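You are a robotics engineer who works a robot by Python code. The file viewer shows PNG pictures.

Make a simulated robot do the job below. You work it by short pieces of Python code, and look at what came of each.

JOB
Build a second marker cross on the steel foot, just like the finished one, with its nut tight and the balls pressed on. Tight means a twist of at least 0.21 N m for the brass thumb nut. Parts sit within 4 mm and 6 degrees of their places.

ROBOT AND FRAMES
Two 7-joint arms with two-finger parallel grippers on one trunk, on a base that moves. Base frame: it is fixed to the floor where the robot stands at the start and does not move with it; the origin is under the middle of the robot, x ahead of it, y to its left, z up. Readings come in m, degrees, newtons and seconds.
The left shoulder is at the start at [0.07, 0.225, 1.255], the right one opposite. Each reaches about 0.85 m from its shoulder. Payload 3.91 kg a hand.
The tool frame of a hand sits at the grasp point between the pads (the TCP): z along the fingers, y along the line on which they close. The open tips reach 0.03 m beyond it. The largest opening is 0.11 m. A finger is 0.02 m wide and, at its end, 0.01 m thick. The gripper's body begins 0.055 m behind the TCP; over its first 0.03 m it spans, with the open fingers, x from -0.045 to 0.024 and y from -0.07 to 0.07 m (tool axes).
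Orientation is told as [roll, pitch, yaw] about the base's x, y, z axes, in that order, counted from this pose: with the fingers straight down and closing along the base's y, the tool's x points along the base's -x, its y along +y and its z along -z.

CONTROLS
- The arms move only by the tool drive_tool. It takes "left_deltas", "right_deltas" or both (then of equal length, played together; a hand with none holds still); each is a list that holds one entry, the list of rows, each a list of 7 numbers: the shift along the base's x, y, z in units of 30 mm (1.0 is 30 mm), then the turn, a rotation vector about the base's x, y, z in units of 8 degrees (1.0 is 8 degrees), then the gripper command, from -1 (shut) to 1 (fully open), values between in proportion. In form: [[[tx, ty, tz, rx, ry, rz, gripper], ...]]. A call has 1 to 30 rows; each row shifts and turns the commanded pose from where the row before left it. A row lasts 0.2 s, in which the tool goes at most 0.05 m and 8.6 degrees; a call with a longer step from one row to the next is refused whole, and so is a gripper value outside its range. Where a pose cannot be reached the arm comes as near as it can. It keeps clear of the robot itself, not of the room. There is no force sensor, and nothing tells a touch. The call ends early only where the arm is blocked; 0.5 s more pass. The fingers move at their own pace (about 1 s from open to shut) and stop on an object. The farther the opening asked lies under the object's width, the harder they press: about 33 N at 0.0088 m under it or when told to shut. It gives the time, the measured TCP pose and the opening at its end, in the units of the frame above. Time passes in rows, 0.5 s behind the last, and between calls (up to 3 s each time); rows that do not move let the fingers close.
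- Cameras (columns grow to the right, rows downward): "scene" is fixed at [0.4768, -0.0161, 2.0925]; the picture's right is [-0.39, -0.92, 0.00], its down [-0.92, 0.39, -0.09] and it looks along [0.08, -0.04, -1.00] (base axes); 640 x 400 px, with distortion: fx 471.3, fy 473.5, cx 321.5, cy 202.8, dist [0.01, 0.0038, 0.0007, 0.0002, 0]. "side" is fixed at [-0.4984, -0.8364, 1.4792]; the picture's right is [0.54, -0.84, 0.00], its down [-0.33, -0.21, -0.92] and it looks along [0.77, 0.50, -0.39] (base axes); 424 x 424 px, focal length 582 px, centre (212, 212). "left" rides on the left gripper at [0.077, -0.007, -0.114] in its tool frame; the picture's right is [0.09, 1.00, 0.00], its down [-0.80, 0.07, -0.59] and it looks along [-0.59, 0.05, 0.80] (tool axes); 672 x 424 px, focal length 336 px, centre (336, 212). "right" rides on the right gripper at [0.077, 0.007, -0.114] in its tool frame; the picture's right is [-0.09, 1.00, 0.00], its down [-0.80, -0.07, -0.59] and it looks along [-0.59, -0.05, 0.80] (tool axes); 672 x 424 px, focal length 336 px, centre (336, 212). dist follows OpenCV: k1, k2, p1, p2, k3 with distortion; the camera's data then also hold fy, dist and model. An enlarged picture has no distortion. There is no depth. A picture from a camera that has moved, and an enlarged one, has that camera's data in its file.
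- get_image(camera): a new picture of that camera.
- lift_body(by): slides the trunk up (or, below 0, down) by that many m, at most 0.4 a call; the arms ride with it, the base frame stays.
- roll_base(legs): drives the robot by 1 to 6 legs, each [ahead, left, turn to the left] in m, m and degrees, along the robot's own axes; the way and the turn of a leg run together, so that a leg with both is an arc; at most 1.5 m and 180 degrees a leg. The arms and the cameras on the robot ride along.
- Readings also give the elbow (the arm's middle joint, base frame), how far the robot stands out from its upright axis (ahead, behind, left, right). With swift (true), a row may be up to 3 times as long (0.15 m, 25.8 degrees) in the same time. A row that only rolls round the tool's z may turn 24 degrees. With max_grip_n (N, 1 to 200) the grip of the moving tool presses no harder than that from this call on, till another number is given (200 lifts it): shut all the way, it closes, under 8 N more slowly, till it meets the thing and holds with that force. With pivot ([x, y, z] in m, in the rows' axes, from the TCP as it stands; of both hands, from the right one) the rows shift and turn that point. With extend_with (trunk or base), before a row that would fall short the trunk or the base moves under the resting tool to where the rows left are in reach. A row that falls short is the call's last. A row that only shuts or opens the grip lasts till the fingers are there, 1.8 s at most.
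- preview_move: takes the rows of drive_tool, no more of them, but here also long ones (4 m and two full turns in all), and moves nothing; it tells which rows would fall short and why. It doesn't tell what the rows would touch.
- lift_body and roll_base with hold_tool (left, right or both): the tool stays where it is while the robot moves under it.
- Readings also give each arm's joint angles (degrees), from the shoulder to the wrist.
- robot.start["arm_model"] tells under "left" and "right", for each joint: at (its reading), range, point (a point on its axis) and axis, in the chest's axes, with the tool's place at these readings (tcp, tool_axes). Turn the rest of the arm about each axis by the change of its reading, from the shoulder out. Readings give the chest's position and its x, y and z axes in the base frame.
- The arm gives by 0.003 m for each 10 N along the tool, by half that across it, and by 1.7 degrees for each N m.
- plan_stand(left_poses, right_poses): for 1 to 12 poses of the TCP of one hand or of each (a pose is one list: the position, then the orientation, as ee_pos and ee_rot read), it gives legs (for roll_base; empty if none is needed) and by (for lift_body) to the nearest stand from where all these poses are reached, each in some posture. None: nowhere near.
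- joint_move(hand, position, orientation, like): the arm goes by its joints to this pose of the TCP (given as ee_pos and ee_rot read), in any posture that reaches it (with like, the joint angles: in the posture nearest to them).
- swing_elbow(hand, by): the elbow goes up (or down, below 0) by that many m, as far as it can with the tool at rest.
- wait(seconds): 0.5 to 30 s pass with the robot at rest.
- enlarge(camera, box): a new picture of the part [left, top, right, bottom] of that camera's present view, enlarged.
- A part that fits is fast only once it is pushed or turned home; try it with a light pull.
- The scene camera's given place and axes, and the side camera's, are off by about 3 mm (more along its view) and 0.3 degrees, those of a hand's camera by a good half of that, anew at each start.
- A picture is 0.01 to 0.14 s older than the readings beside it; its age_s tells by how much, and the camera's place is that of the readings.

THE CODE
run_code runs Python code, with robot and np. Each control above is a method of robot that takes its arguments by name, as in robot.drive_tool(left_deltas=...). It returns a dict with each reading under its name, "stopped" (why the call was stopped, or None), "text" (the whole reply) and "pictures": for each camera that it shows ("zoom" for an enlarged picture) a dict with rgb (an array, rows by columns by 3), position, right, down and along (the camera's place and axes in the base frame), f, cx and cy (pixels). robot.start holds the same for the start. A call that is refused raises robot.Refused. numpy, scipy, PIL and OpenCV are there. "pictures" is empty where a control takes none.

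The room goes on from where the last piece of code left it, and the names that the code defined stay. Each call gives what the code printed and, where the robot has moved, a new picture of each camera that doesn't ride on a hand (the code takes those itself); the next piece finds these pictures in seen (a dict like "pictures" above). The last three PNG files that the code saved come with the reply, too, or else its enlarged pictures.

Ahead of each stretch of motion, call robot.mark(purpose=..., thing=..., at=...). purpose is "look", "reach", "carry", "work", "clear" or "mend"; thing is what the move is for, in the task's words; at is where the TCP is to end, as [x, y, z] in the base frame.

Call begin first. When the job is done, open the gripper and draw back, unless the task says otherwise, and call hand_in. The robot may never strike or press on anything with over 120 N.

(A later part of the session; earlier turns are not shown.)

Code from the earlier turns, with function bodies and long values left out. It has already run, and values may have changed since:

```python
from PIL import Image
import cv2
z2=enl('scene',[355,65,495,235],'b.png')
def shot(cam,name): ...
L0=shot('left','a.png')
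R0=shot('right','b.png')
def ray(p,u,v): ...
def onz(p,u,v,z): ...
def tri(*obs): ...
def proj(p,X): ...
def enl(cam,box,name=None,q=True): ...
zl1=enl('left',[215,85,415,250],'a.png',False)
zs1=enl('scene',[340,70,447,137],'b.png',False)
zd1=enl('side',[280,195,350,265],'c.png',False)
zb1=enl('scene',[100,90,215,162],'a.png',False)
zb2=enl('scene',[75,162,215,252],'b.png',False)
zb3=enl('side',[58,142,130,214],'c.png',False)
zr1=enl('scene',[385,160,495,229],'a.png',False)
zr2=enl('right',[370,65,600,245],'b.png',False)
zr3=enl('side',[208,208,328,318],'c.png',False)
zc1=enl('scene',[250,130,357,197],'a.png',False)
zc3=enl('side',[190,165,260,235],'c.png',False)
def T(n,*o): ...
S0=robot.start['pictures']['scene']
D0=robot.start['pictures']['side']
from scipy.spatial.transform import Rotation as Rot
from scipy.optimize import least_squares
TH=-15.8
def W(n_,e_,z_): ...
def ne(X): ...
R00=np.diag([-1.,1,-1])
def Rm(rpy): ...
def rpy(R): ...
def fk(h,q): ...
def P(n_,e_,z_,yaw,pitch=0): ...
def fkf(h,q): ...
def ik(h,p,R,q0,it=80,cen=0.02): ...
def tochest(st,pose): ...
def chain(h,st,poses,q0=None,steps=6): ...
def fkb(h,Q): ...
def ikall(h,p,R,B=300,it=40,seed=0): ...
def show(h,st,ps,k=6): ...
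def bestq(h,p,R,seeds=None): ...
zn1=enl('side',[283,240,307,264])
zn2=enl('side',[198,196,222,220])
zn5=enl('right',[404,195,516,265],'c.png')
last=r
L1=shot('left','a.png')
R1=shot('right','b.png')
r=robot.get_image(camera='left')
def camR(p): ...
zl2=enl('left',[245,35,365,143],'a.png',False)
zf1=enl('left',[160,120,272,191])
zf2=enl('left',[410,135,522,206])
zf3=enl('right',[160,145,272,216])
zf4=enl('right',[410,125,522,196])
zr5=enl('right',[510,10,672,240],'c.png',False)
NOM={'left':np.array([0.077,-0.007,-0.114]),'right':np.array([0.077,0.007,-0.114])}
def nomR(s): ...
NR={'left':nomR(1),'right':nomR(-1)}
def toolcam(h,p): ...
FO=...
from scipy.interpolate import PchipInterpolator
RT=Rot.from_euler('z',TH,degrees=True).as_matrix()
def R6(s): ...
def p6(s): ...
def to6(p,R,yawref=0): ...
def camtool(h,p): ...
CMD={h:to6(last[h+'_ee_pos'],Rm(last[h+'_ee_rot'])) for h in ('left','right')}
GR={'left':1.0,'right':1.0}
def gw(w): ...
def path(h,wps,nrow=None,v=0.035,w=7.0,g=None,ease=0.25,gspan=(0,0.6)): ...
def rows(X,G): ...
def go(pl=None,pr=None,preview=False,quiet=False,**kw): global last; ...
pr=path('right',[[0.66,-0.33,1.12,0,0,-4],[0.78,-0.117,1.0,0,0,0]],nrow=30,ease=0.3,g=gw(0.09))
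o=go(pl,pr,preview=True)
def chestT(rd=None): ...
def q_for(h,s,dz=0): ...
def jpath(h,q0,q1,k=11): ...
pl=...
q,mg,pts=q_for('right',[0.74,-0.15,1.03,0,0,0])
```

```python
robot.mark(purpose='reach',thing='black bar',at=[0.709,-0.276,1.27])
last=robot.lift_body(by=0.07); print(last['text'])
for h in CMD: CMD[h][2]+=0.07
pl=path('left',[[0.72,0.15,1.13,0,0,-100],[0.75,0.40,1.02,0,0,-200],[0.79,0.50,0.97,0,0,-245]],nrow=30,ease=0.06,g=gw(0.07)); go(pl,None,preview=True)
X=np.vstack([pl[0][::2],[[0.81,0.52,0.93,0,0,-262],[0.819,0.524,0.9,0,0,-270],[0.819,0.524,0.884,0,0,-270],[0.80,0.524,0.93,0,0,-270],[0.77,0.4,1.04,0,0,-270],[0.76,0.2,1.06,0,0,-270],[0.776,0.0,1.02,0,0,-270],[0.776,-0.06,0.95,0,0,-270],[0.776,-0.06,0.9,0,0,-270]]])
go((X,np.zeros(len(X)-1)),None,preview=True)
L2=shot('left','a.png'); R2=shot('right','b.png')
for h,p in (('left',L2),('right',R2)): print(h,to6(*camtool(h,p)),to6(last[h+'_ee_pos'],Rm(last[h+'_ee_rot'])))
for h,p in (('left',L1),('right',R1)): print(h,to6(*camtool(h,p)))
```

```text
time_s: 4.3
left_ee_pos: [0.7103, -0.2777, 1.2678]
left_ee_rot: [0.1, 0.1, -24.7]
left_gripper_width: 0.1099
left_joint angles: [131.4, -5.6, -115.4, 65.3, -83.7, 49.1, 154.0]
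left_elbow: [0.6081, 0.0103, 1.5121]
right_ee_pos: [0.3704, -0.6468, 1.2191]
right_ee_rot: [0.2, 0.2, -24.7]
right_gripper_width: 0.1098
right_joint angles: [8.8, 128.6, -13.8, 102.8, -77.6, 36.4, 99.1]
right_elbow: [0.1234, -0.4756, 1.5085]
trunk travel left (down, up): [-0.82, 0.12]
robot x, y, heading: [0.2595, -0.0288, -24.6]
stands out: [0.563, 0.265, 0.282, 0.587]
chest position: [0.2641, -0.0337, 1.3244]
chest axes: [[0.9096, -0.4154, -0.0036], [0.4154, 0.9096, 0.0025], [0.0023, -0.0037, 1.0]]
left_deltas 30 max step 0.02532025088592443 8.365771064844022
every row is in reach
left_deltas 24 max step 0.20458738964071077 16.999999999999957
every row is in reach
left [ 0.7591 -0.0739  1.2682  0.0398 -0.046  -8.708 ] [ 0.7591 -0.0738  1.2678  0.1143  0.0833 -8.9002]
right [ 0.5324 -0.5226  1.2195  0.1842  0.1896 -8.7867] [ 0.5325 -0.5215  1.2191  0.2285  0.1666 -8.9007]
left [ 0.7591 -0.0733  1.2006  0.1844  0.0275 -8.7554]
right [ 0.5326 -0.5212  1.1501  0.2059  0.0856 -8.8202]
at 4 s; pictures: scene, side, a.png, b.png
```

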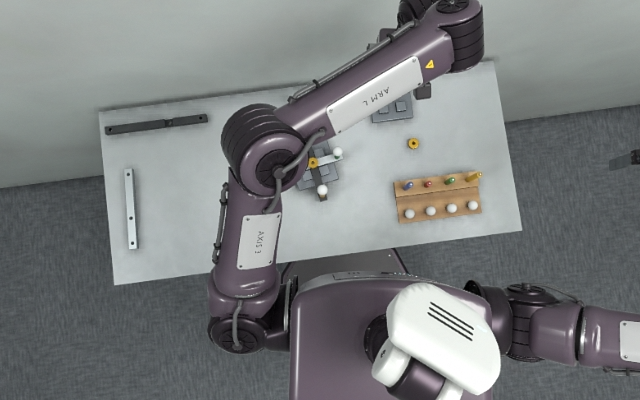

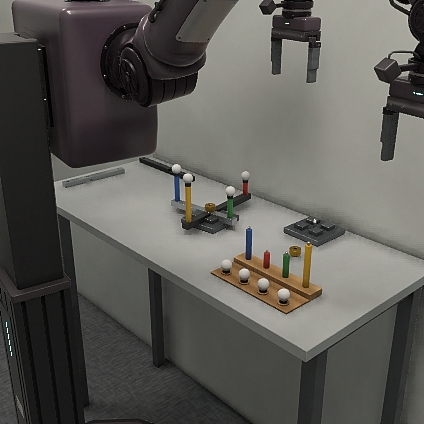

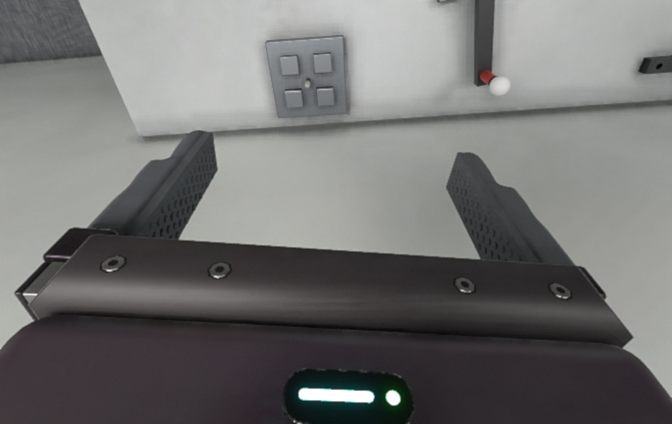

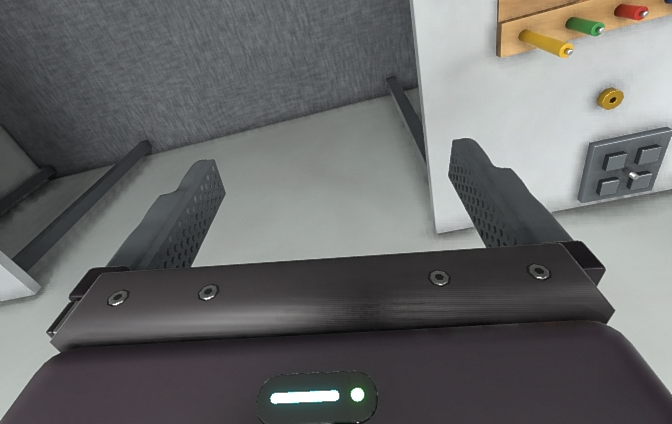

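```python
zl3=enl('left',[250,30,365,125],'a.png',False); zr6=enl('right',[500,70,672,215],'b.png',False)
RD={'1':None}; rd2=last
robot.mark(purpose='reach',thing='black bar',at=list(W(0.79,0.50,0.97)))
o=go(pl,None); print(o['text'])
L3=shot('left','c.png'); rd3=last
print(to6(*camtool('left',L3),-245))
```

```text
a.png (424, 672, 3) 1499.0 463.2 812.3
b.png (424, 672, 3) 982.1 -310.5 415.2
left t 11.5 cmd [   0.79    0.5     0.97    0.      0.   -245.  ] read-cmd mm [-1.1  0.3  1.4] deg [-0.04  0.09  0.2 ] w 0.07 q [103.2, 70.9, -126.7, 75.2, -67.5, 10.2, -141.1]
time_s: 11.5
left_ee_pos: [0.8953, 0.2666, 0.9714]
left_ee_rot: [0.1, 0.0, 99.4]
left_gripper_width: 0.07
left_joint angles: [103.2, 70.9, -126.7, 75.2, -67.5, 10.2, -141.1]
left_elbow: [0.6357, 0.3544, 1.3421]
right_ee_pos: [0.3711, -0.6465, 1.2214]
right_ee_rot: [0.1, 0.2, -24.7]
right_gripper_width: 0.1098
right_joint angles: [8.7, 128.5, -13.9, 102.5, -77.6, 36.4, 98.8]
right_elbow: [0.1234, -0.4756, 1.5085]
left joints allow a turn about the tool's z of: [30.0, -320.0]
trunk travel left (down, up): [-0.82, 0.12]
robot x, y, heading: [0.2595, -0.0288, -24.6]
stands out: [0.527, 0.265, 0.584, 0.585]
chest position: [0.2656, -0.0308, 1.3246]
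chest axes: [[0.9096, -0.4154, -0.003], [0.4154, 0.9096, -0.0002], [0.0028, -0.0011, 1.0]]
[   0.7898    0.5007    0.9709   -0.0277    0.0622 -244.7962]
at 11 s; pictures: scene, side, a.png, b.png, c.png
```

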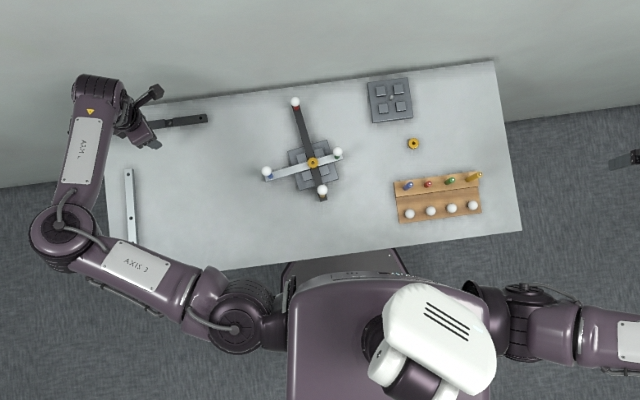

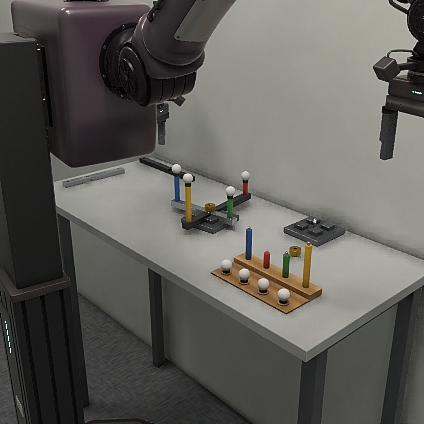

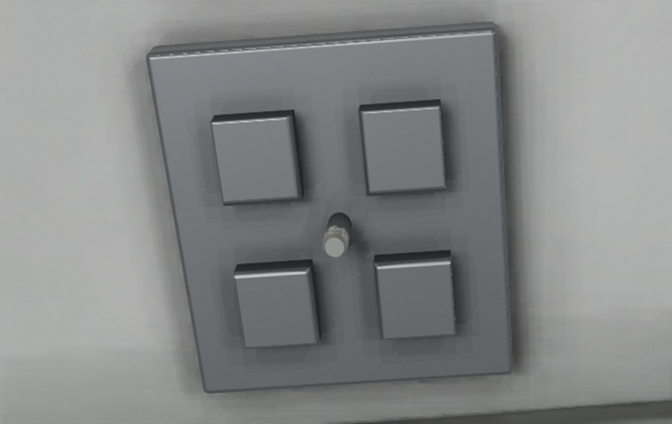

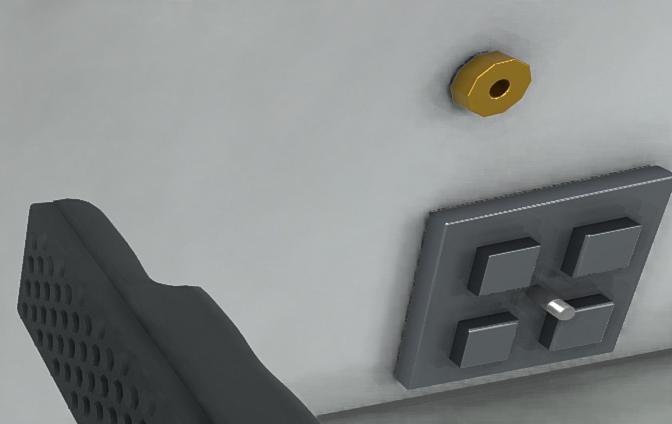

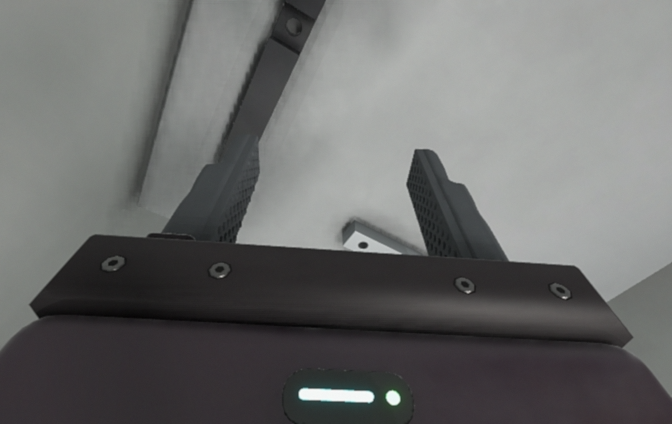

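```python
zl4=enl('left',[180,0,400,139],'a.png',False); zl5=enl('left',[320,200,432,271],'b.png',False)
for tgt in ([0.74,-0.14,1.10,0,0,0],[0.75,-0.125,1.06,0,0,0]):
    q,mg,pts=q_for('right',tgt); print(q.round(0),mg); jpath('right',last['right_joint angles'],q)
```

```text
a.png (424, 672, 3) 1024.5 476.3 646.7
b.png (424, 672, 3) 2005.7 97.1 71.7
[ 119.   23. -123.   95.  -67.   24.  151.] 17.290639929321202
   0.0 [ 0.529 -0.517  1.223 -0.08  -0.097 -8.769] elb [ 0.25 -0.42  1.51] j5 [ 0.53 -0.47  1.47]
   0.1 [  0.524  -0.513   1.174   9.668  -5.213 -16.885] elb [ 0.23 -0.45  1.46] j5 [ 0.5  -0.51  1.43]
   0.2 [  0.541  -0.484   1.126  19.453  -8.802 -20.915] elb [ 0.23 -0.47  1.4 ] j5 [ 0.5  -0.53  1.37]
   0.3 [  0.574  -0.435   1.087  28.535  -9.962 -21.563] elb [ 0.25 -0.48  1.35] j5 [ 0.53 -0.52  1.33]
   0.4 [  0.614  -0.372   1.065  35.68   -8.385 -19.911] elb [ 0.29 -0.49  1.31] j5 [ 0.57 -0.49  1.29]
   0.5 [  0.65   -0.302   1.057  39.57   -4.583 -16.951] elb [ 0.34 -0.48  1.29] j5 [ 0.62 -0.44  1.28]
   0.6 [  0.678  -0.234   1.06   39.286   0.224 -13.205] elb [ 0.39 -0.47  1.29] j5 [ 0.66 -0.37  1.28]
   0.7 [ 0.695 -0.179  1.067 34.517  4.419 -8.876] elb [ 0.45 -0.45  1.31] j5 [ 0.69 -0.3   1.29]
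   0.8 [ 0.707 -0.142  1.074 25.65   6.377 -4.4  ] elb [ 0.49 -0.41  1.35] j5 [ 0.71 -0.23  1.32]
   0.9 [ 0.72  -0.129  1.082 13.736  4.961 -0.899] elb [ 0.52 -0.37  1.4 ] j5 [ 0.72 -0.17  1.34]
   1.0 [ 0.74 -0.14  1.1   0.   -0.    0.  ] elb [ 0.53 -0.32  1.45] j5 [ 0.71 -0.13  1.36]
[ 113.   19. -124.   92.  -64.   22.  152.] 20.493360607156774
   0.0 [ 0.529 -0.517  1.223 -0.08  -0.097 -8.769] elb [ 0.25 -0.42  1.51] j5 [ 0.53 -0.47  1.47]
   0.1 [  0.525  -0.514   1.17    9.727  -5.105 -17.161] elb [ 0.23 -0.45  1.46] j5 [ 0.5  -0.51  1.42]
   0.2 [  0.542  -0.486   1.117  19.499  -8.535 -21.576] elb [ 0.23 -0.47  1.4 ] j5 [ 0.51 -0.53  1.37]
   0.3 [  0.575  -0.437   1.073  28.524  -9.538 -22.689] elb [ 0.25 -0.48  1.35] j5 [ 0.53 -0.52  1.31]
   0.4 [  0.615  -0.371   1.046  35.607  -7.841 -21.503] elb [ 0.29 -0.49  1.31] j5 [ 0.57 -0.49  1.27]
   0.5 [  0.652  -0.299   1.033  39.472  -3.954 -18.915] elb [ 0.34 -0.48  1.28] j5 [ 0.62 -0.43  1.25]
   0.6 [  0.68   -0.228   1.032  39.201   0.924 -15.36 ] elb [ 0.4  -0.46  1.28] j5 [ 0.67 -0.37  1.25]
   0.7 [  0.698  -0.169   1.035  34.452   5.172 -10.966] elb [ 0.46 -0.44  1.3 ] j5 [ 0.7  -0.29  1.26]
   0.8 [ 0.711 -0.13   1.038 25.581  7.109 -6.109] elb [ 0.5  -0.4   1.33] j5 [ 0.72 -0.22  1.28]
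   0.9 [ 0.726 -0.115  1.044 13.661  5.487 -1.897] elb [ 0.54 -0.36  1.38] j5 [ 0.73 -0.16  1.3 ]
   1.0 [ 0.75  -0.125  1.06   0.    -0.     0.   ] elb [ 0.55 -0.31  1.43] j5 [ 0.73 -0.11  1.32]
at 11 s; pictures: a.png, b.png
```

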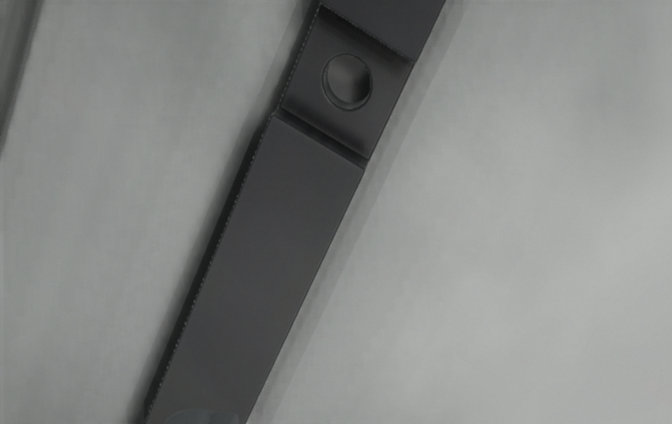

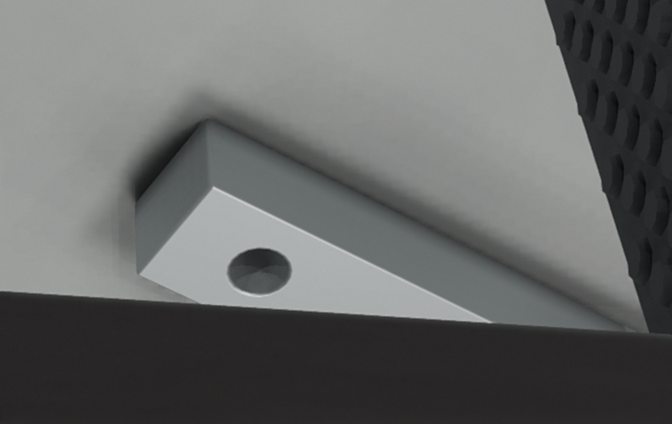

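```python
tgt=np.array([0.75,-0.13,1.095,0,0,0]); q,mg,pts=q_for('right',tgt)
robot.mark(purpose='reach',thing='steel foot',at=list(p6(tgt)))
last=robot.joint_move(hand='right',position=[float(x) for x in p6(tgt)],orientation=[float(x) for x in rpy(R6(tgt))],like=[float(x) for x in q]); print(last['text'])
CMD['right']=tgt.copy(); rd4=last
R4=shot('right','a.png'); print(to6(*camtool('right',R4)),to6(last['right_ee_pos'],Rm(last['right_ee_rot'])))
def look(cam,X,half,name=None,p0=None):
    p0=p0 or robot.get_image(camera=cam)['pictures'][cam]
    u,v=proj(p0,X); H,Wd=p0['rgb'].shape[:2]; hw=half; hh=half*H/Wd
    u=np.clip(u,hw,Wd-hw); v=np.clip(v,hh,H-hh)
    return enl(cam,[u-hw,v-hh,u+hw,v+hh],name)
zr7=look('right',W(0.818,-0.117,0.875),90,'b.png'); zr8=look('right',W(0.6975,-0.161,0.868),56,'c.png')
```

```text
time_s: 16.5
left_ee_pos: [0.8955, 0.2688, 0.9707]
left_ee_rot: [0.1, 0.1, 99.5]
left_gripper_width: 0.07
left_joint angles: [103.6, 71.2, -126.7, 75.6, -67.6, 10.0, -141.0]
left_elbow: [0.6379, 0.3538, 1.3418]
right_ee_pos: [0.6864, -0.3285, 1.0945]
right_ee_rot: [0.1, 0.1, -15.5]
right_gripper_width: 0.1098
right_joint angles: [115.2, 22.0, -118.5, 93.0, -70.0, 22.2, 150.2]
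right_elbow: [0.4311, -0.4588, 1.4381]
trunk travel left (down, up): [-0.82, 0.12]
robot x, y, heading: [0.2595, -0.0288, -24.6]
stands out: [0.559, 0.265, 0.585, 0.394]
chest position: [0.269, -0.0293, 1.3245]
chest axes: [[0.9096, -0.4154, -0.0042], [0.4154, 0.9096, -0.0017], [0.0045, -0.0002, 1.0]]
[ 0.7494 -0.1297  1.0954  0.3126 -0.0273  0.2832] [ 0.7499 -0.1292  1.0945  0.0995  0.1005  0.2998]
at 16 s; pictures: scene, side, a.png, b.png, c.png
```

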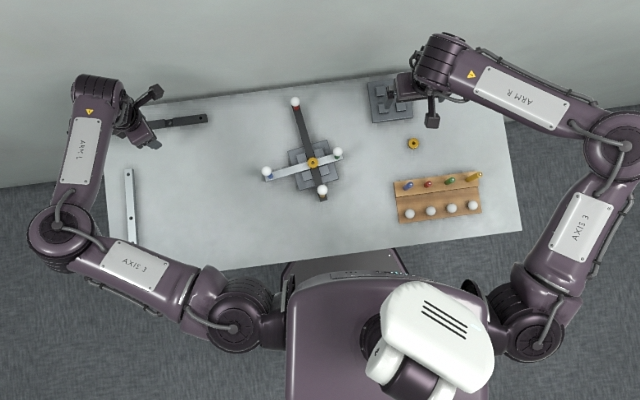

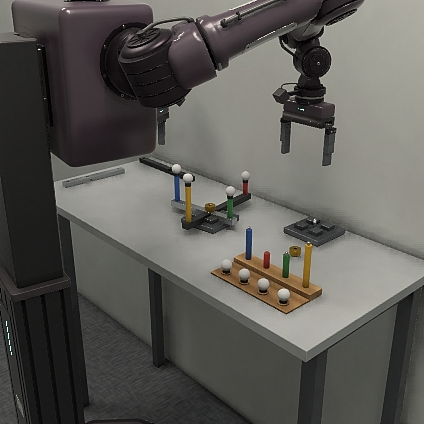

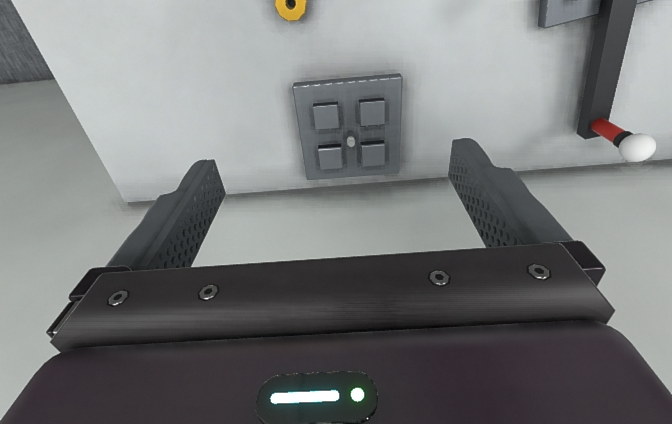

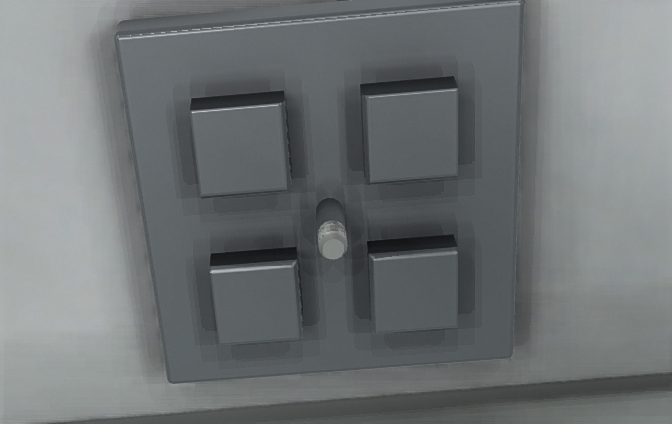

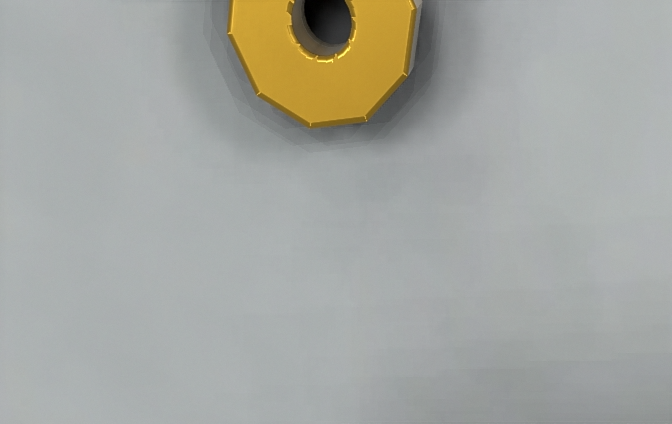

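```python
zf5=enl('left',[205,120,317,191]); zf6=enl('left',[360,135,472,206])
zr9=enl('right',[560,105,672,176]); zs2=enl('scene',[270,145,377,212])
Image.fromarray(np.vstack([np.hstack([zf5['rgb'],zf6['rgb']]),np.hstack([zr9['rgb'],np.pad(zs2['rgb'],((0,27),(0,32),(0,0)))])])).save('a.png')
zs3=enl('scene',[240,80,400,180],'b.png')
zd2=enl('side',[135,140,205,210],'c.png')
```

```text
at 16 s; pictures: a.png, b.png, c.png
```

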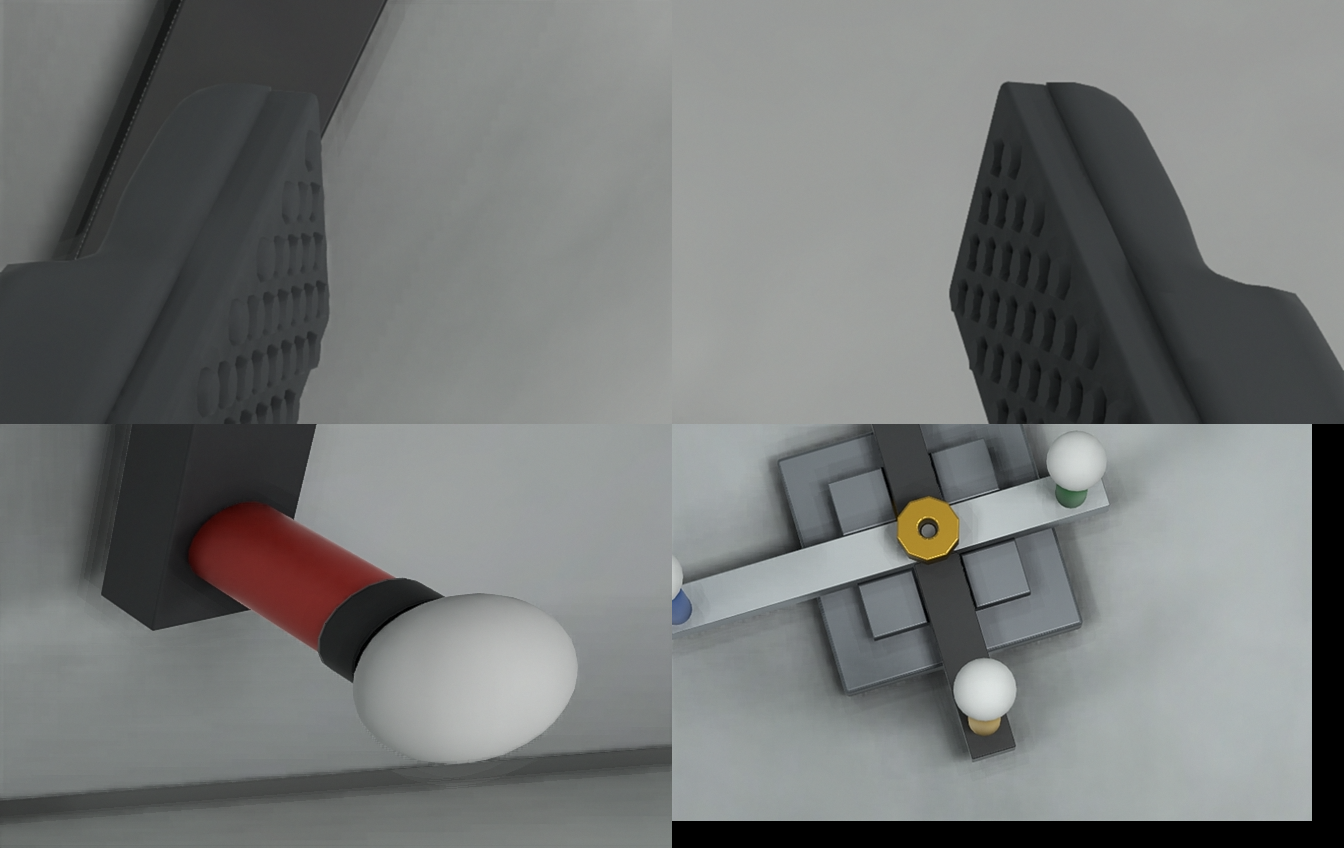

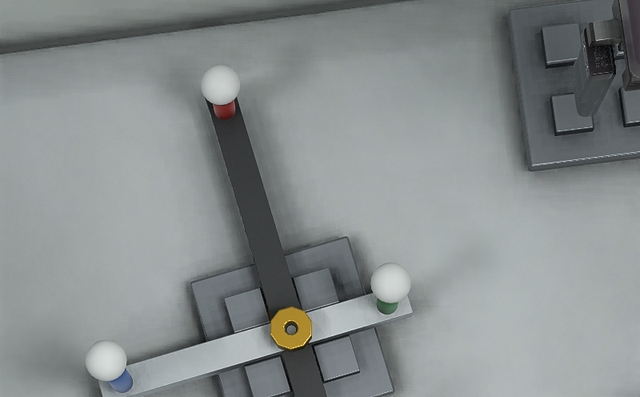

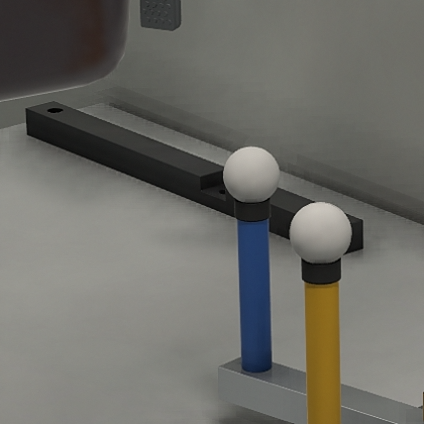

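```python
SH={}   # shot -> (hand, prior tool pos, prior tool R)
def addshot(name,h,pic,rd,cmd=None):
    p1,R1_=camtool(h,pic); ps=[p1,np.array(rd[h+'_ee_pos'])]; Rs=[R1_,Rm(rd[h+'_ee_rot'])]
    if cmd is not None: ps.append(p6(cmd)); Rs.append(R6(cmd))
    SH[name]=(h,np.mean(ps,0),Rot.from_matrix(np.array(Rs)).mean().as_matrix())
addshot('L0','left',L0,robot.start); addshot('R0','right',R0,robot.start)
rd1={'left_ee_pos':[0.7089,-0.276,1.1996],'left_ee_rot':[0.1,0.1,-24.7],'right_ee_pos':[0.3692,-0.6468,1.1495],'right_ee_rot':[0.1,0.1,-24.7]}
addshot('L1','left',L1,rd1); addshot('R1','right',R1,rd1); addshot('L2','left',L2,rd2); addshot('R2','right',R2,rd2)
addshot('L3','left',L3,rd3); addshot('R4','right',R4,rd4)
OB=[]
def ob(pt,*lst):
    for s,p,u,v in lst:
        o,d=ray(p,u,v); dc=camR(p).T@d; f0={'scene':471,'side':582}.get(s,336)
        OB.append((pt,s,dc[:2]/dc[2],max(0.25,1.3*f0/p['f'])/f0))
S,D='scene','side'
ob('Fnr',(S,zs1,438,276),(D,zd1,230,283),('L1',zl2,141,69),('L2',zl3,148,56),('R2',zr6,445,224),('R4',zr7,117,36))
ob('Fnl',(S,zs1,197,306),(D,zd1,22,197),('L1',zl2,491,42),('L2',zl3,496,30))
ob('Ffr',(S,zs1,404,44),(D,zd1,396,205),('L1',zl2,203,395),('L2',zl3,206,392),('R2',zr6,409,390),('R4',zr7,168,383))
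ob('Ffl',(S,zs1,165,74),('L1',zl2,504,376),('L2',zl3,511,373),('R2',zr6,611,352),('R4',zr7,512,357))
ob('stud',(S,zs1,309,157),(D,zd1,212,142),('L1',zl2,329,259),('L2',zl3,334,245),('R2',zr6,567,313),('R4',zr7,333,247))
ob('Bnr',(S,zs1,394,234),(D,zd1,222,227),('L1',zl2,205,135),('L2',zl3,211,122),('R2',zr6,488,256),('R4',zr7,191,112))
ob('Bfl',(S,zs1,214,99),('L1',zl2,449,341),('L2',zl3,455,335),('R4',zr7,458,328))
ob('nut',(S,z2,293,182),(D,zn1,218,157),('R0',zn5,341,229),('R1',zr5,634,199),('R2',zr6,499,89),('R4',zr8,322,26))
ob('pinB',(S,zr1,152,139),('R0',zr2,492,329),(D,zr3,145.5,85))
ob('pinR',(S,zr1,260,133),(D,zr3,208,168))
ob('pinG',(S,zr1,395,111),(D,zr3,278,174),('R1',zr5,633,58))
ob('pinY',(S,zr1,553,80),('R0',zr2,184,305),(D,zr3,356,139),('R1',zr5,571,107))
ob('ball1',(S,zr1,146,307),('R0',zr2,495,146),(D,zr3,65,219))
ob('ball2',(S,zr1,267,291),('R0',zr2,397,127),(D,zr3,128,253))
ob('ball3',(S,zr1,388,275),('R0',zr2,295,109),(D,zr3,196,287))
ob('ball4',(S,zr1,509,259),('R0',zr2,190,89),(D,zr3,267,324))
ob('rkR',(S,zr1,562,302),('R0',zr2,143,22),(D,zr3,276,389))
ob('rkL',(S,zr1,85,365),('R0',zr2,544,100),(D,zr3,10,245))
ob('refnut',(S,zc1,376,193),(D,zn2,215,163),('L0',zl1,292,224))
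ob('refG',(S,zc1,524,125),(D,zc3,244,158),('L0',zl1,150,256))
ob('refB',(S,zc1,99,241),(D,zd2,251,174),('L0',zl1,511,338))
ob('refR',(S,zs3,220.5,84),(D,zc3,336,65),('R4',zr9,464,254),('L1',L1,524.3,102.5),('L2',L2,499,85.3))
ob('refY',(S,zs2,313,265),(D,zd2,320.5,232.5),('L0',zl1,298,162))
ob('sL',(S,zb2,245,54),(D,zb3,359,157),('L3',zl5,259.5,272))
ob('sC',(S,zb2,257,247),(D,zb3,171.5,203.5))
ob('sS',(S,zb2,264,357),(D,zb3,59.5,231))
ob('sCorner',(S,zb2,260,29),(D,zb3,392,157),('L3',zl5,213,187))
ob('kL',(S,zb1,59,218),(D,zd2,55,110))
ob('kC',(S,zb1,387,180),('L3',zl4,347,82))
ob('kN',(S,zb1,359,198),('L3',zl4,364,169))
FOB=[]
def fob(h,w,lst):
    for (sx,sy),(p,u,v) in zip([(1,-1),(-1,-1),(1,1),(-1,1)],lst):
        if p is None: continue
        FOB.append((h,w,sx,sy,np.array([(u-p['cx'])/p['f'],(v-p['cy'])/p['f']])))
fob('left',0.1099,FO['left']); fob('right',0.1098,FO['right']); fob('left',0.07,[(zf5,317,94),(zf5,330,313),(zf6,330,82),(zf6,277,293)])
FIX={'scene':S0,'side':D0}
def rv(x): return cv2.Rodrigues(np.array(x,float))[0]
def BA(verbose=True):
    global CAL,PT,SHC,FG
    pts=sorted({o[0] for o in OB}); shots=sorted(SH); cams=['scene','side','left','right']
    def campose(s,C,Sx):
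        if s in FIX:
            R=camR(FIX[s]); return FIX[s]['position']+R@C[s][:3],R@rv(C[s][3:])
        h,p,R=SH[s]; Rt=rv(Sx[s][3:])@R
        return p+Sx[s][:3]+Rt@(NOM[h]+C[h][:3]),Rt@NR[h]@rv(C[h][3:])
    def unpack(x):
        C={c:x[6*i:6*i+6] for i,c in enumerate(cams)};k=24
        Sx={s:x[k+6*i:k+6*i+6] for i,s in enumerate(shots)};k+=6*len(shots)
        Pp={p:x[k+3*i:k+3*i+3] for i,p in enumerate(pts)}
        return C,Sx,Pp,x[-3:]
    x0=np.zeros(24+6*len(shots)+3*len(pts)+3); C,Sx,Pp,fg=unpack(x0); fg[:]=[0.0005,0.03,0.01]
    for p in pts:
        A=np.zeros((3,3));b=np.zeros(3)
        for pt,s,xy,sg in OB:
            if pt==p:
                o,R=campose(s,C,Sx);d=R@np.r_[xy,1];d/=np.linalg.norm(d);M=np.eye(3)-np.outer(d,d);A+=M;b+=M@o
        Pp[p][:]=np.linalg.lstsq(A,b,rcond=None)[0]
    def fun(x):
        C,Sx,Pp,fg=unpack(x); cp={s:campose(s,C,Sx) for s in list(FIX)+shots}; r=[]
        for pt,s,xy,sg in OB:
            o,R=cp[s];d=R.T@(Pp[pt]-o);r.append((d[:2]/d[2]-xy)/sg)
        for h,w,sx,sy,xy in FOB:
            d=(NR[h]@rv(C[h][3:])).T@(np.array([sx*fg[2],sy*(w/2+fg[0]),fg[1]])-NOM[h]-C[h][:3]); r.append((d[:2]/d[2]-xy)*336/0.4)
        for c in cams:
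            r.append(C[c]/(np.r_[.003,.003,.005,[.004]*3] if c in FIX else np.r_[[.0017]*3,[.0025]*3]))
        for s in shots: r.append(Sx[s]/np.r_[[.0005]*3,[.0012]*3])
        r.append((fg-[0.0005,0.03,0.01])/[.0007,.001,.0005])
        return np.concatenate(r)
    sol=least_squares(fun,x0,x_scale=1e-3,loss='soft_l1',f_scale=2); CAL,SHC,PT,FG=unpack(sol.x)
    cov=np.linalg.inv(sol.jac.T@sol.jac); sd=unpack(np.sqrt(np.diag(cov)))
    rr=fun(sol.x)
    if verbose:
        print('rms',np.sqrt(np.mean(rr[:2*len(OB)]**2)),'finger',np.sqrt(np.mean(rr[2*len(OB):2*len(OB)+2*len(FOB)]**2)),FG)
        for c in cams: print(c,(CAL[c][:3]*1000).round(1),np.degrees(CAL[c][3:]).round(2),'sd',(sd[0][c][:3]*1000).round(1),np.degrees(sd[0][c][3:]).round(2))
        for i,o in enumerate(OB):
            if np.abs(rr[2*i:2*i+2]).max()>2.5: print('outlier',o[0],o[1],rr[2*i:2*i+2])
        if verbose==True:
            for p in pts: print(p,ne(PT[p]),(sd[2][p]*1000).round(1))
    return sol
sol=BA()
```

```text
rms 0.3764666399474441 finger 0.4115766525788201 [0.0007 0.0292 0.0096]
scene [ 0.7  1.6 -2.8] [-0.1   0.03 -0.12] sd [2.2 2.3 1.5] [0.11 0.1  0.06]
side [-1.8  0.5  2.9] [-0.14  0.05  0.17] sd [1.7 2.2 2.2] [0.09 0.06 0.11]
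left [-2.7  0.7  2.1] [-0.03  0.02 -0.06] sd [0.5 0.3 0.9] [0.09 0.09 0.06]
right [1.5 0.9 0.3] [0.04 0.06 0.14] sd [0.4 0.3 0.9] [0.1  0.08 0.06]
Bfl [ 0.8541 -0.0818  0.8781] [1.  0.5 2.3]
Bnr [ 0.7832 -0.1532  0.8764] [0.6 0.5 1.4]
Ffl [ 0.8732 -0.0635  0.865 ] [0.8 0.5 1.7]
Ffr [ 0.8728 -0.1719  0.8658] [0.7 0.6 1.5]
Fnl [ 0.7649 -0.063   0.865 ] [0.7 0.5 1.4]
Fnr [ 0.7651 -0.1717  0.865 ] [0.6 0.5 1.3]
ball1 [ 0.5115 -0.1244  0.8745] [0.7 0.7 1.4]
ball2 [ 0.5116 -0.1792  0.8741] [0.7 0.6 1.4]
ball3 [ 0.5121 -0.2343  0.8744] [0.7 0.6 1.4]
ball4 [ 0.5123 -0.2894  0.8744] [0.7 0.6 1.4]
kC [0.8331 0.4748 0.857 ] [0.7 0.8 3.6]
kL [0.8316 0.6294 0.8664] [1.2 1.2 1.9]
kN [0.8233 0.4851 0.8668] [0.6 0.9 3.4]
nut [ 0.6953 -0.1622  0.8669] [0.6 0.5 1.2]
pinB [ 0.5795 -0.1237  0.9437] [0.7 0.6 1.3]
pinG [ 0.5802 -0.2338  0.9241] [0.7 0.6 1.3]
pinR [ 0.5797 -0.1787  0.907 ] [0.8 0.7 1.4]
pinY [ 0.5803 -0.2888  0.9668] [0.7 0.5 1.2]
refB [0.6522 0.2223 0.9735] [0.8 0.6 1.3]
refG [0.6816 0.0447 0.9536] [0.7 0.6 1.3]
refR [0.8234 0.1339 0.9367] [0.9 0.7 1.4]
refY [0.5872 0.0948 0.9966] [0.7 0.5 1.3]
refnut [0.6709 0.1085 0.8996] [0.8 0.6 1.4]
rkL [ 0.4897 -0.0973  0.8532] [0.7 0.7 1.4]
rkR [ 0.4904 -0.3169  0.8545] [0.7 0.6 1.5]
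sC [0.592  0.597  0.8663] [1.1 1.2 1.8]
sCorner [0.7214 0.5837 0.866 ] [0.6 0.9 1.5]
sL [0.7072 0.5936 0.8664] [0.6 0.9 1.5]
sS [0.5272 0.5988 0.8663] [1.  1.2 1.8]
stud [ 0.8187 -0.1177  0.8916] [0.7 0.5 1.4]
at 16 s; pictures: none, as the robot has not moved
```

```python
def tcam(h,p):
    q=dict(p);q['position']=NOM[h]+CAL[h][:3];q['right'],q['down'],q['along']=(NR[h]@rv(CAL[h][3:])).T;return q
def tpose(h,p,usecmd=True,rd=None):
    rd=rd or last
    p1,R1_=camtool(h,p); ps=[p1,np.array(rd[h+'_ee_pos'])]; Rs=[R1_,Rm(rd[h+'_ee_rot'])]
    if usecmd: ps.append(p6(CMD[h])); Rs.append(R6(CMD[h]))
    return np.mean(ps,0),Rot.from_matrix(np.array(Rs)).mean().as_matrix()
def wcam(h,p,pose=None,usecmd=True):
    t,R=pose if pose is not None else tpose(h,p,usecmd)
    q=tcam(h,p); q['position']=t+R@q['position']
    for k in ('right','down','along'): q[k]=R@q[k]
    return q
def fcam(c,p):
    q=dict(p);R=camR(p);q['position']=p['position']+R@CAL[c][:3];q['right'],q['down'],q['along']=(R@rv(CAL[c][3:])).T;return q
pr=path('right',[[0.788,-0.119,0.99,0,0,0],[0.796,-0.1176,0.93,0,0,0],[0.796,-0.1176,0.8985,0,0,0]],v=0.03,ease=0.35,g=gw(0.088))
go(None,pr,preview=True)
robot.mark(purpose='reach',thing='steel foot',at=list(p6(pr[0][-1])))
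go(None,pr); rd5=last
R5=shot('right','a.png'); print(to6(*camtool('right',R5)))
zr10=enl('right',[200,60,480,237],'b.png'); zd3=enl('side',[280,195,350,265],'c.png')
```

```text
right_deltas 11 max step 0.028611873041050673 0.0
every row is in reach
right t 19.4 cmd [ 0.796  -0.1176  0.8985  0.      0.      0.    ] read-cmd mm [-0.6  0.7 -0.1] deg [-0.   0.1  0.1] w 0.088 q [88.9, 9.0, -123.6, 64.8, -58.2, 12.6, 141.0]
[ 0.796  -0.1172  0.8996  0.0436  0.0498  0.1514]
at 19 s; pictures: scene, side, a.png, b.png, c.png
```

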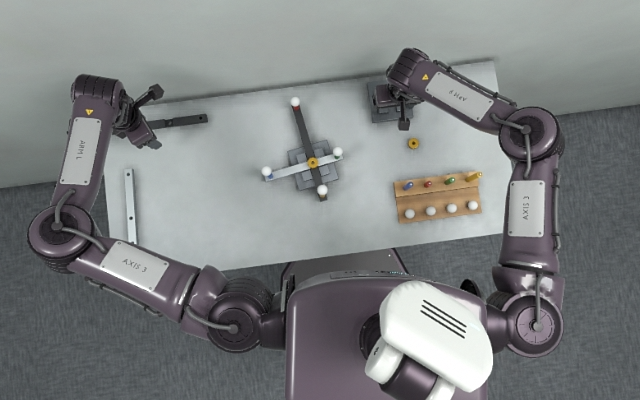

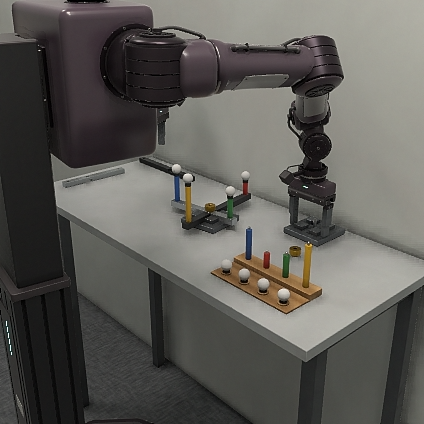

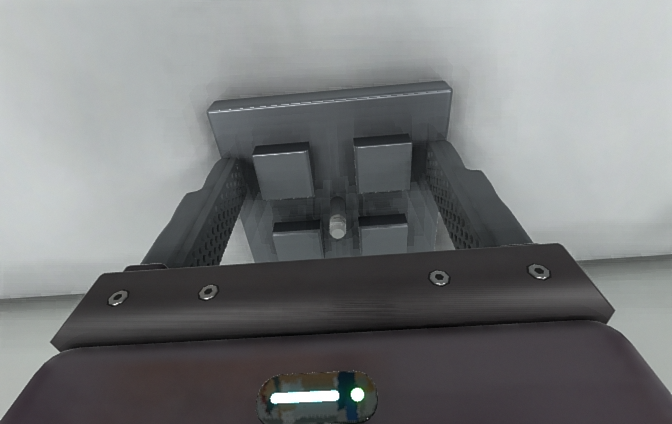

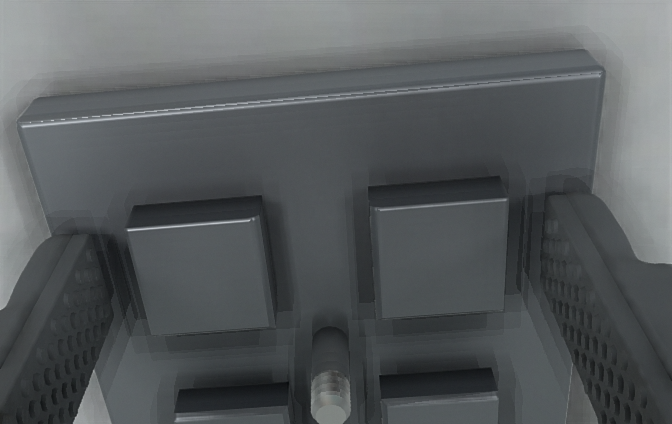

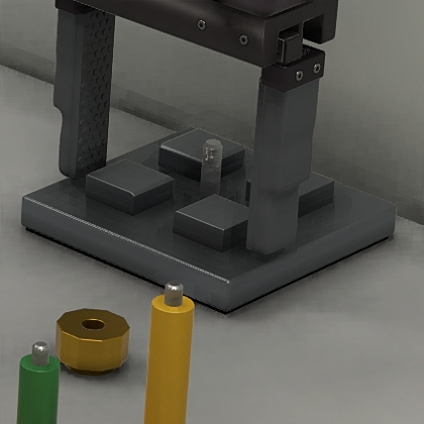

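```python
addshot('R5','right',R5,rd5,CMD['right'])
ob('Fnr',('R5',zr10,17,127)); ob('Fnl',('R5',zr10,606,70)); ob('stud',('R5',zr10,331,413)); ob('Bnr',('R5',zr10,125,229))
def hold(h,nrow=1,g=None):
    return np.tile(CMD[h],(nrow+1,1)),np.full(nrow,GR[h] if g is None else g)
def cat(*ps):
    return np.vstack([ps[0][0]]+[p[0][1:] for p in ps[1:]]),np.concatenate([p[1] for p in ps])
def seq(h,*steps):
    c0,g0=CMD[h].copy(),GR[h]; ps=[]
    for fn in steps:
        p=fn(); ps.append(p); CMD[h]=p[0][-1].copy(); GR[h]=float(p[1][-1])
    CMD[h],GR[h]=c0,g0
    return cat(*ps)
robot.mark(purpose='carry',thing='steel foot',at=list(W(0.752,-0.1056,0.8985)))
pr=seq('right',lambda:hold('right',1,-1),lambda:hold('right',1),lambda:path('right',[CMD['right']+[-0.007,0.0019,0,0,0,0]],nrow=3))
go(None,pr); R6p=shot('right','a.png'); print(to6(*camtool('right',R6p)))
zd4=enl('side',[280,195,350,265],'c.png')
sol=BA(2); print(ne(PT['stud']),ne(PT['Fnr']),ne(PT['Bnr']))
```

```text
right t 21.5 cmd [ 0.789  -0.1157  0.8985  0.      0.      0.    ] read-cmd mm [ 3.3 -1.2  1.4] deg [-0.1 -0.4 -0.1] w 0.0721 q [89.1, 10.0, -123.0, 67.2, -58.2, 10.8, 142.2]
[ 0.792  -0.1171  0.9009 -0.022  -0.4858 -0.3233]
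rms 0.4034004142765353 finger 0.4097245796508472 [0.0007 0.0292 0.0096]
scene [ 0.5  1.6 -2.6] [-0.11  0.03 -0.13] sd [2.2 2.3 1.5] [0.11 0.1  0.06]
side [-1.6  0.5  2.7] [-0.14  0.04  0.19] sd [1.7 2.2 2.1] [0.09 0.06 0.1 ]
left [-2.8  0.6  2.2] [-0.02  0.04 -0.06] sd [0.4 0.3 0.9] [0.08 0.08 0.06]
right [1.5 0.9 0.3] [0.06 0.06 0.15] sd [0.4 0.3 0.9] [0.09 0.07 0.06]
[ 0.8188 -0.1175  0.8909] [ 0.7653 -0.1716  0.8648] [ 0.7832 -0.1531  0.8758]
at 21 s; pictures: scene, side, a.png, c.png
```

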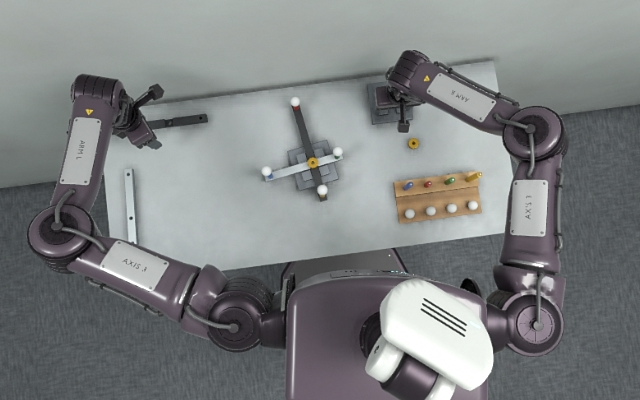

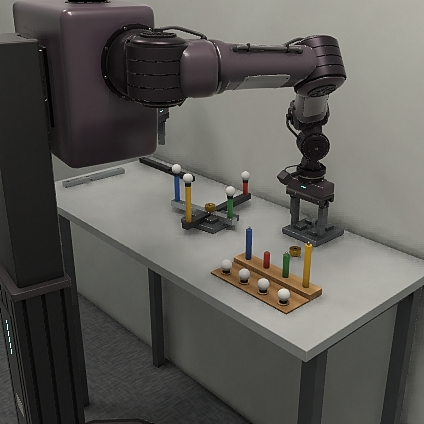

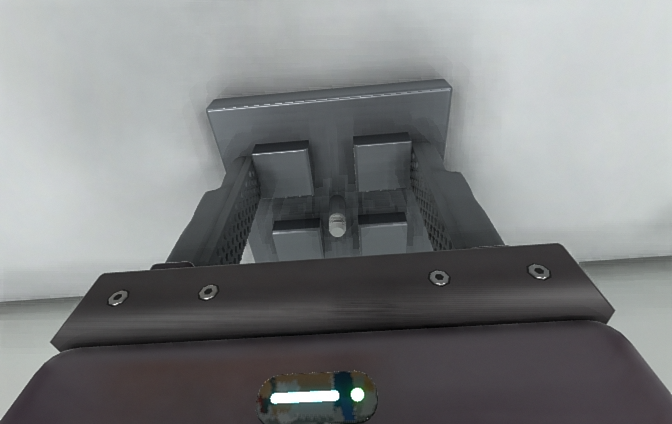

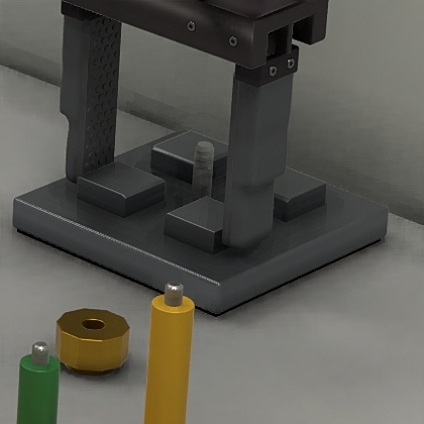

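```python
pr=path('right',[[0.7495,-0.105,0.8985,0,0,0]],nrow=9,ease=0.3)
go(None,pr); R7=shot('right','a.png'); print(to6(*camtool('right',R7)))
zs4=enl('side',[265,195,335,265],'b.png')
print('stud now',ne(onz(fcam('side',zd4),204,145,0.891)))
c8=wcam('right',zr8,pose=SH['R4'][1:])
cs=np.array([ne(onz(c8,u,v,0.866)) for u,v in [(229,33),(258,94),(310,127),(367,121),(406,74),(415,8)]]); ctr=ne(PT['nut'])
print(cs,np.linalg.norm(cs[:,:2]-ctr[:2],axis=1),np.degrees(np.arctan2(*(cs[:,:2]-ctr[:2]).T[::-1]))%36)
```

```text
right t 23.5 cmd [ 0.7495 -0.105   0.8985  0.      0.      0.    ] read-cmd mm [ 4.4 -0.4  0.7] deg [-0.1 -0.8 -0.3] w 0.0721 q [90.2, 13.7, -122.2, 78.6, -57.9, 5.3, 148.1]
[ 0.7539 -0.1063  0.9001 -0.1298 -0.7921 -0.3378]
stud now [ 0.8148 -0.1164  0.891 ]
[[ 0.6952 -0.1756  0.866 ]
 [ 0.7032 -0.1728  0.866 ]
 [ 0.7081 -0.1658  0.866 ]
 [ 0.708  -0.1572  0.866 ]
 [ 0.7025 -0.1506  0.866 ]
 [ 0.6944 -0.1482  0.866 ]] [0.0135 0.0133 0.0133 0.0135 0.0135 0.0139] [17.3036 18.098  19.4607 20.8811 22.1091 21.9401]
at 24 s; pictures: scene, side, a.png, b.png
```

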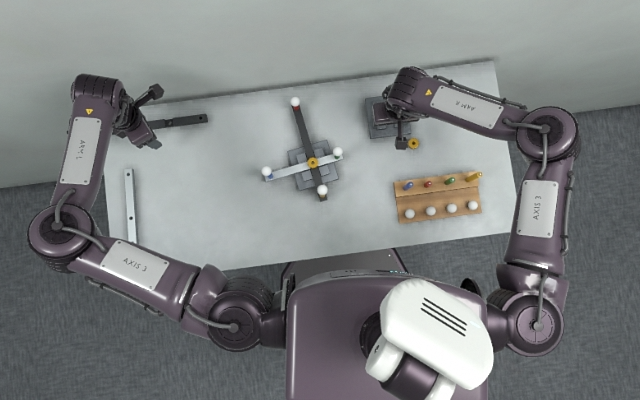

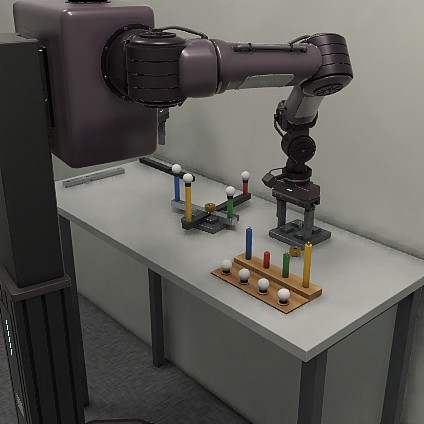

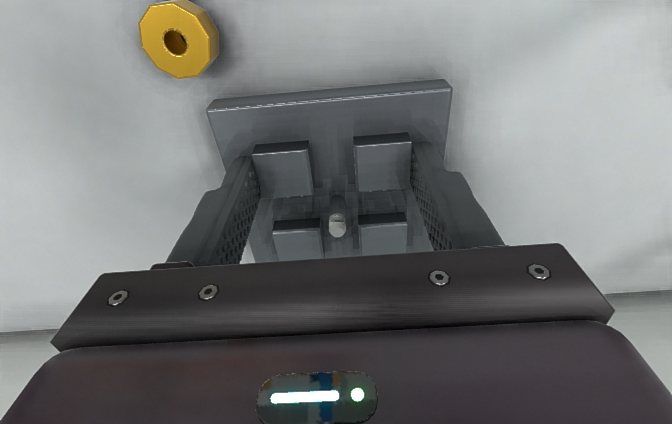

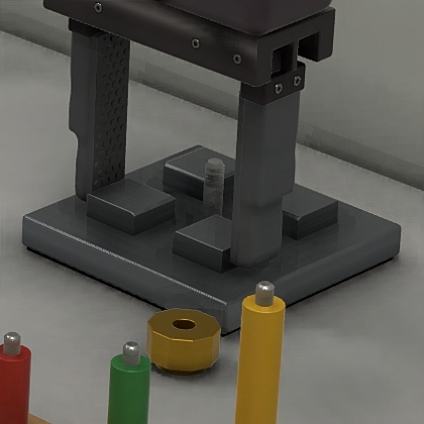

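```python
robot.mark(purpose='reach',thing='brass thumb nut',at=list(W(0.6953,-0.1622,0.915)))
pr=seq('right',lambda:hold('right',1,gw(0.086)),
   lambda:path('right',[[0.748,-0.106,0.928,0,0,1],[0.72,-0.14,0.938,0,0,12],[0.6953,-0.1622,0.915,0,0,20]],nrow=9,g=gw(0.045),gspan=(0.35,0.8)))
go(None,pr,preview=True)
go(None,pr); rd8=last; R8=shot('right','a.png'); print(to6(*camtool('right',R8)))
zr11=look('right',PT['nut'],56,'b.png'); zs5=enl('scene',[345,85,452,152],'c.png')
```

```text
right_deltas 10 max step 0.018748980583833612 4.472913665187294
every row is in reach
right t 26.9 cmd [ 0.6953 -0.1622  0.915   0.      0.     20.    ] read-cmd mm [-0.3 -1.1 -0.9] deg [ 0.06  0.13 -0.3 ] w 0.0449 q [96.9, 27.2, -127.1, 97.0, -55.3, 2.2, 129.9]
[ 0.6946 -0.162   0.9169  0.2631 -0.0013 19.6798]
at 27 s; pictures: scene, side, a.png, b.png, c.png
```

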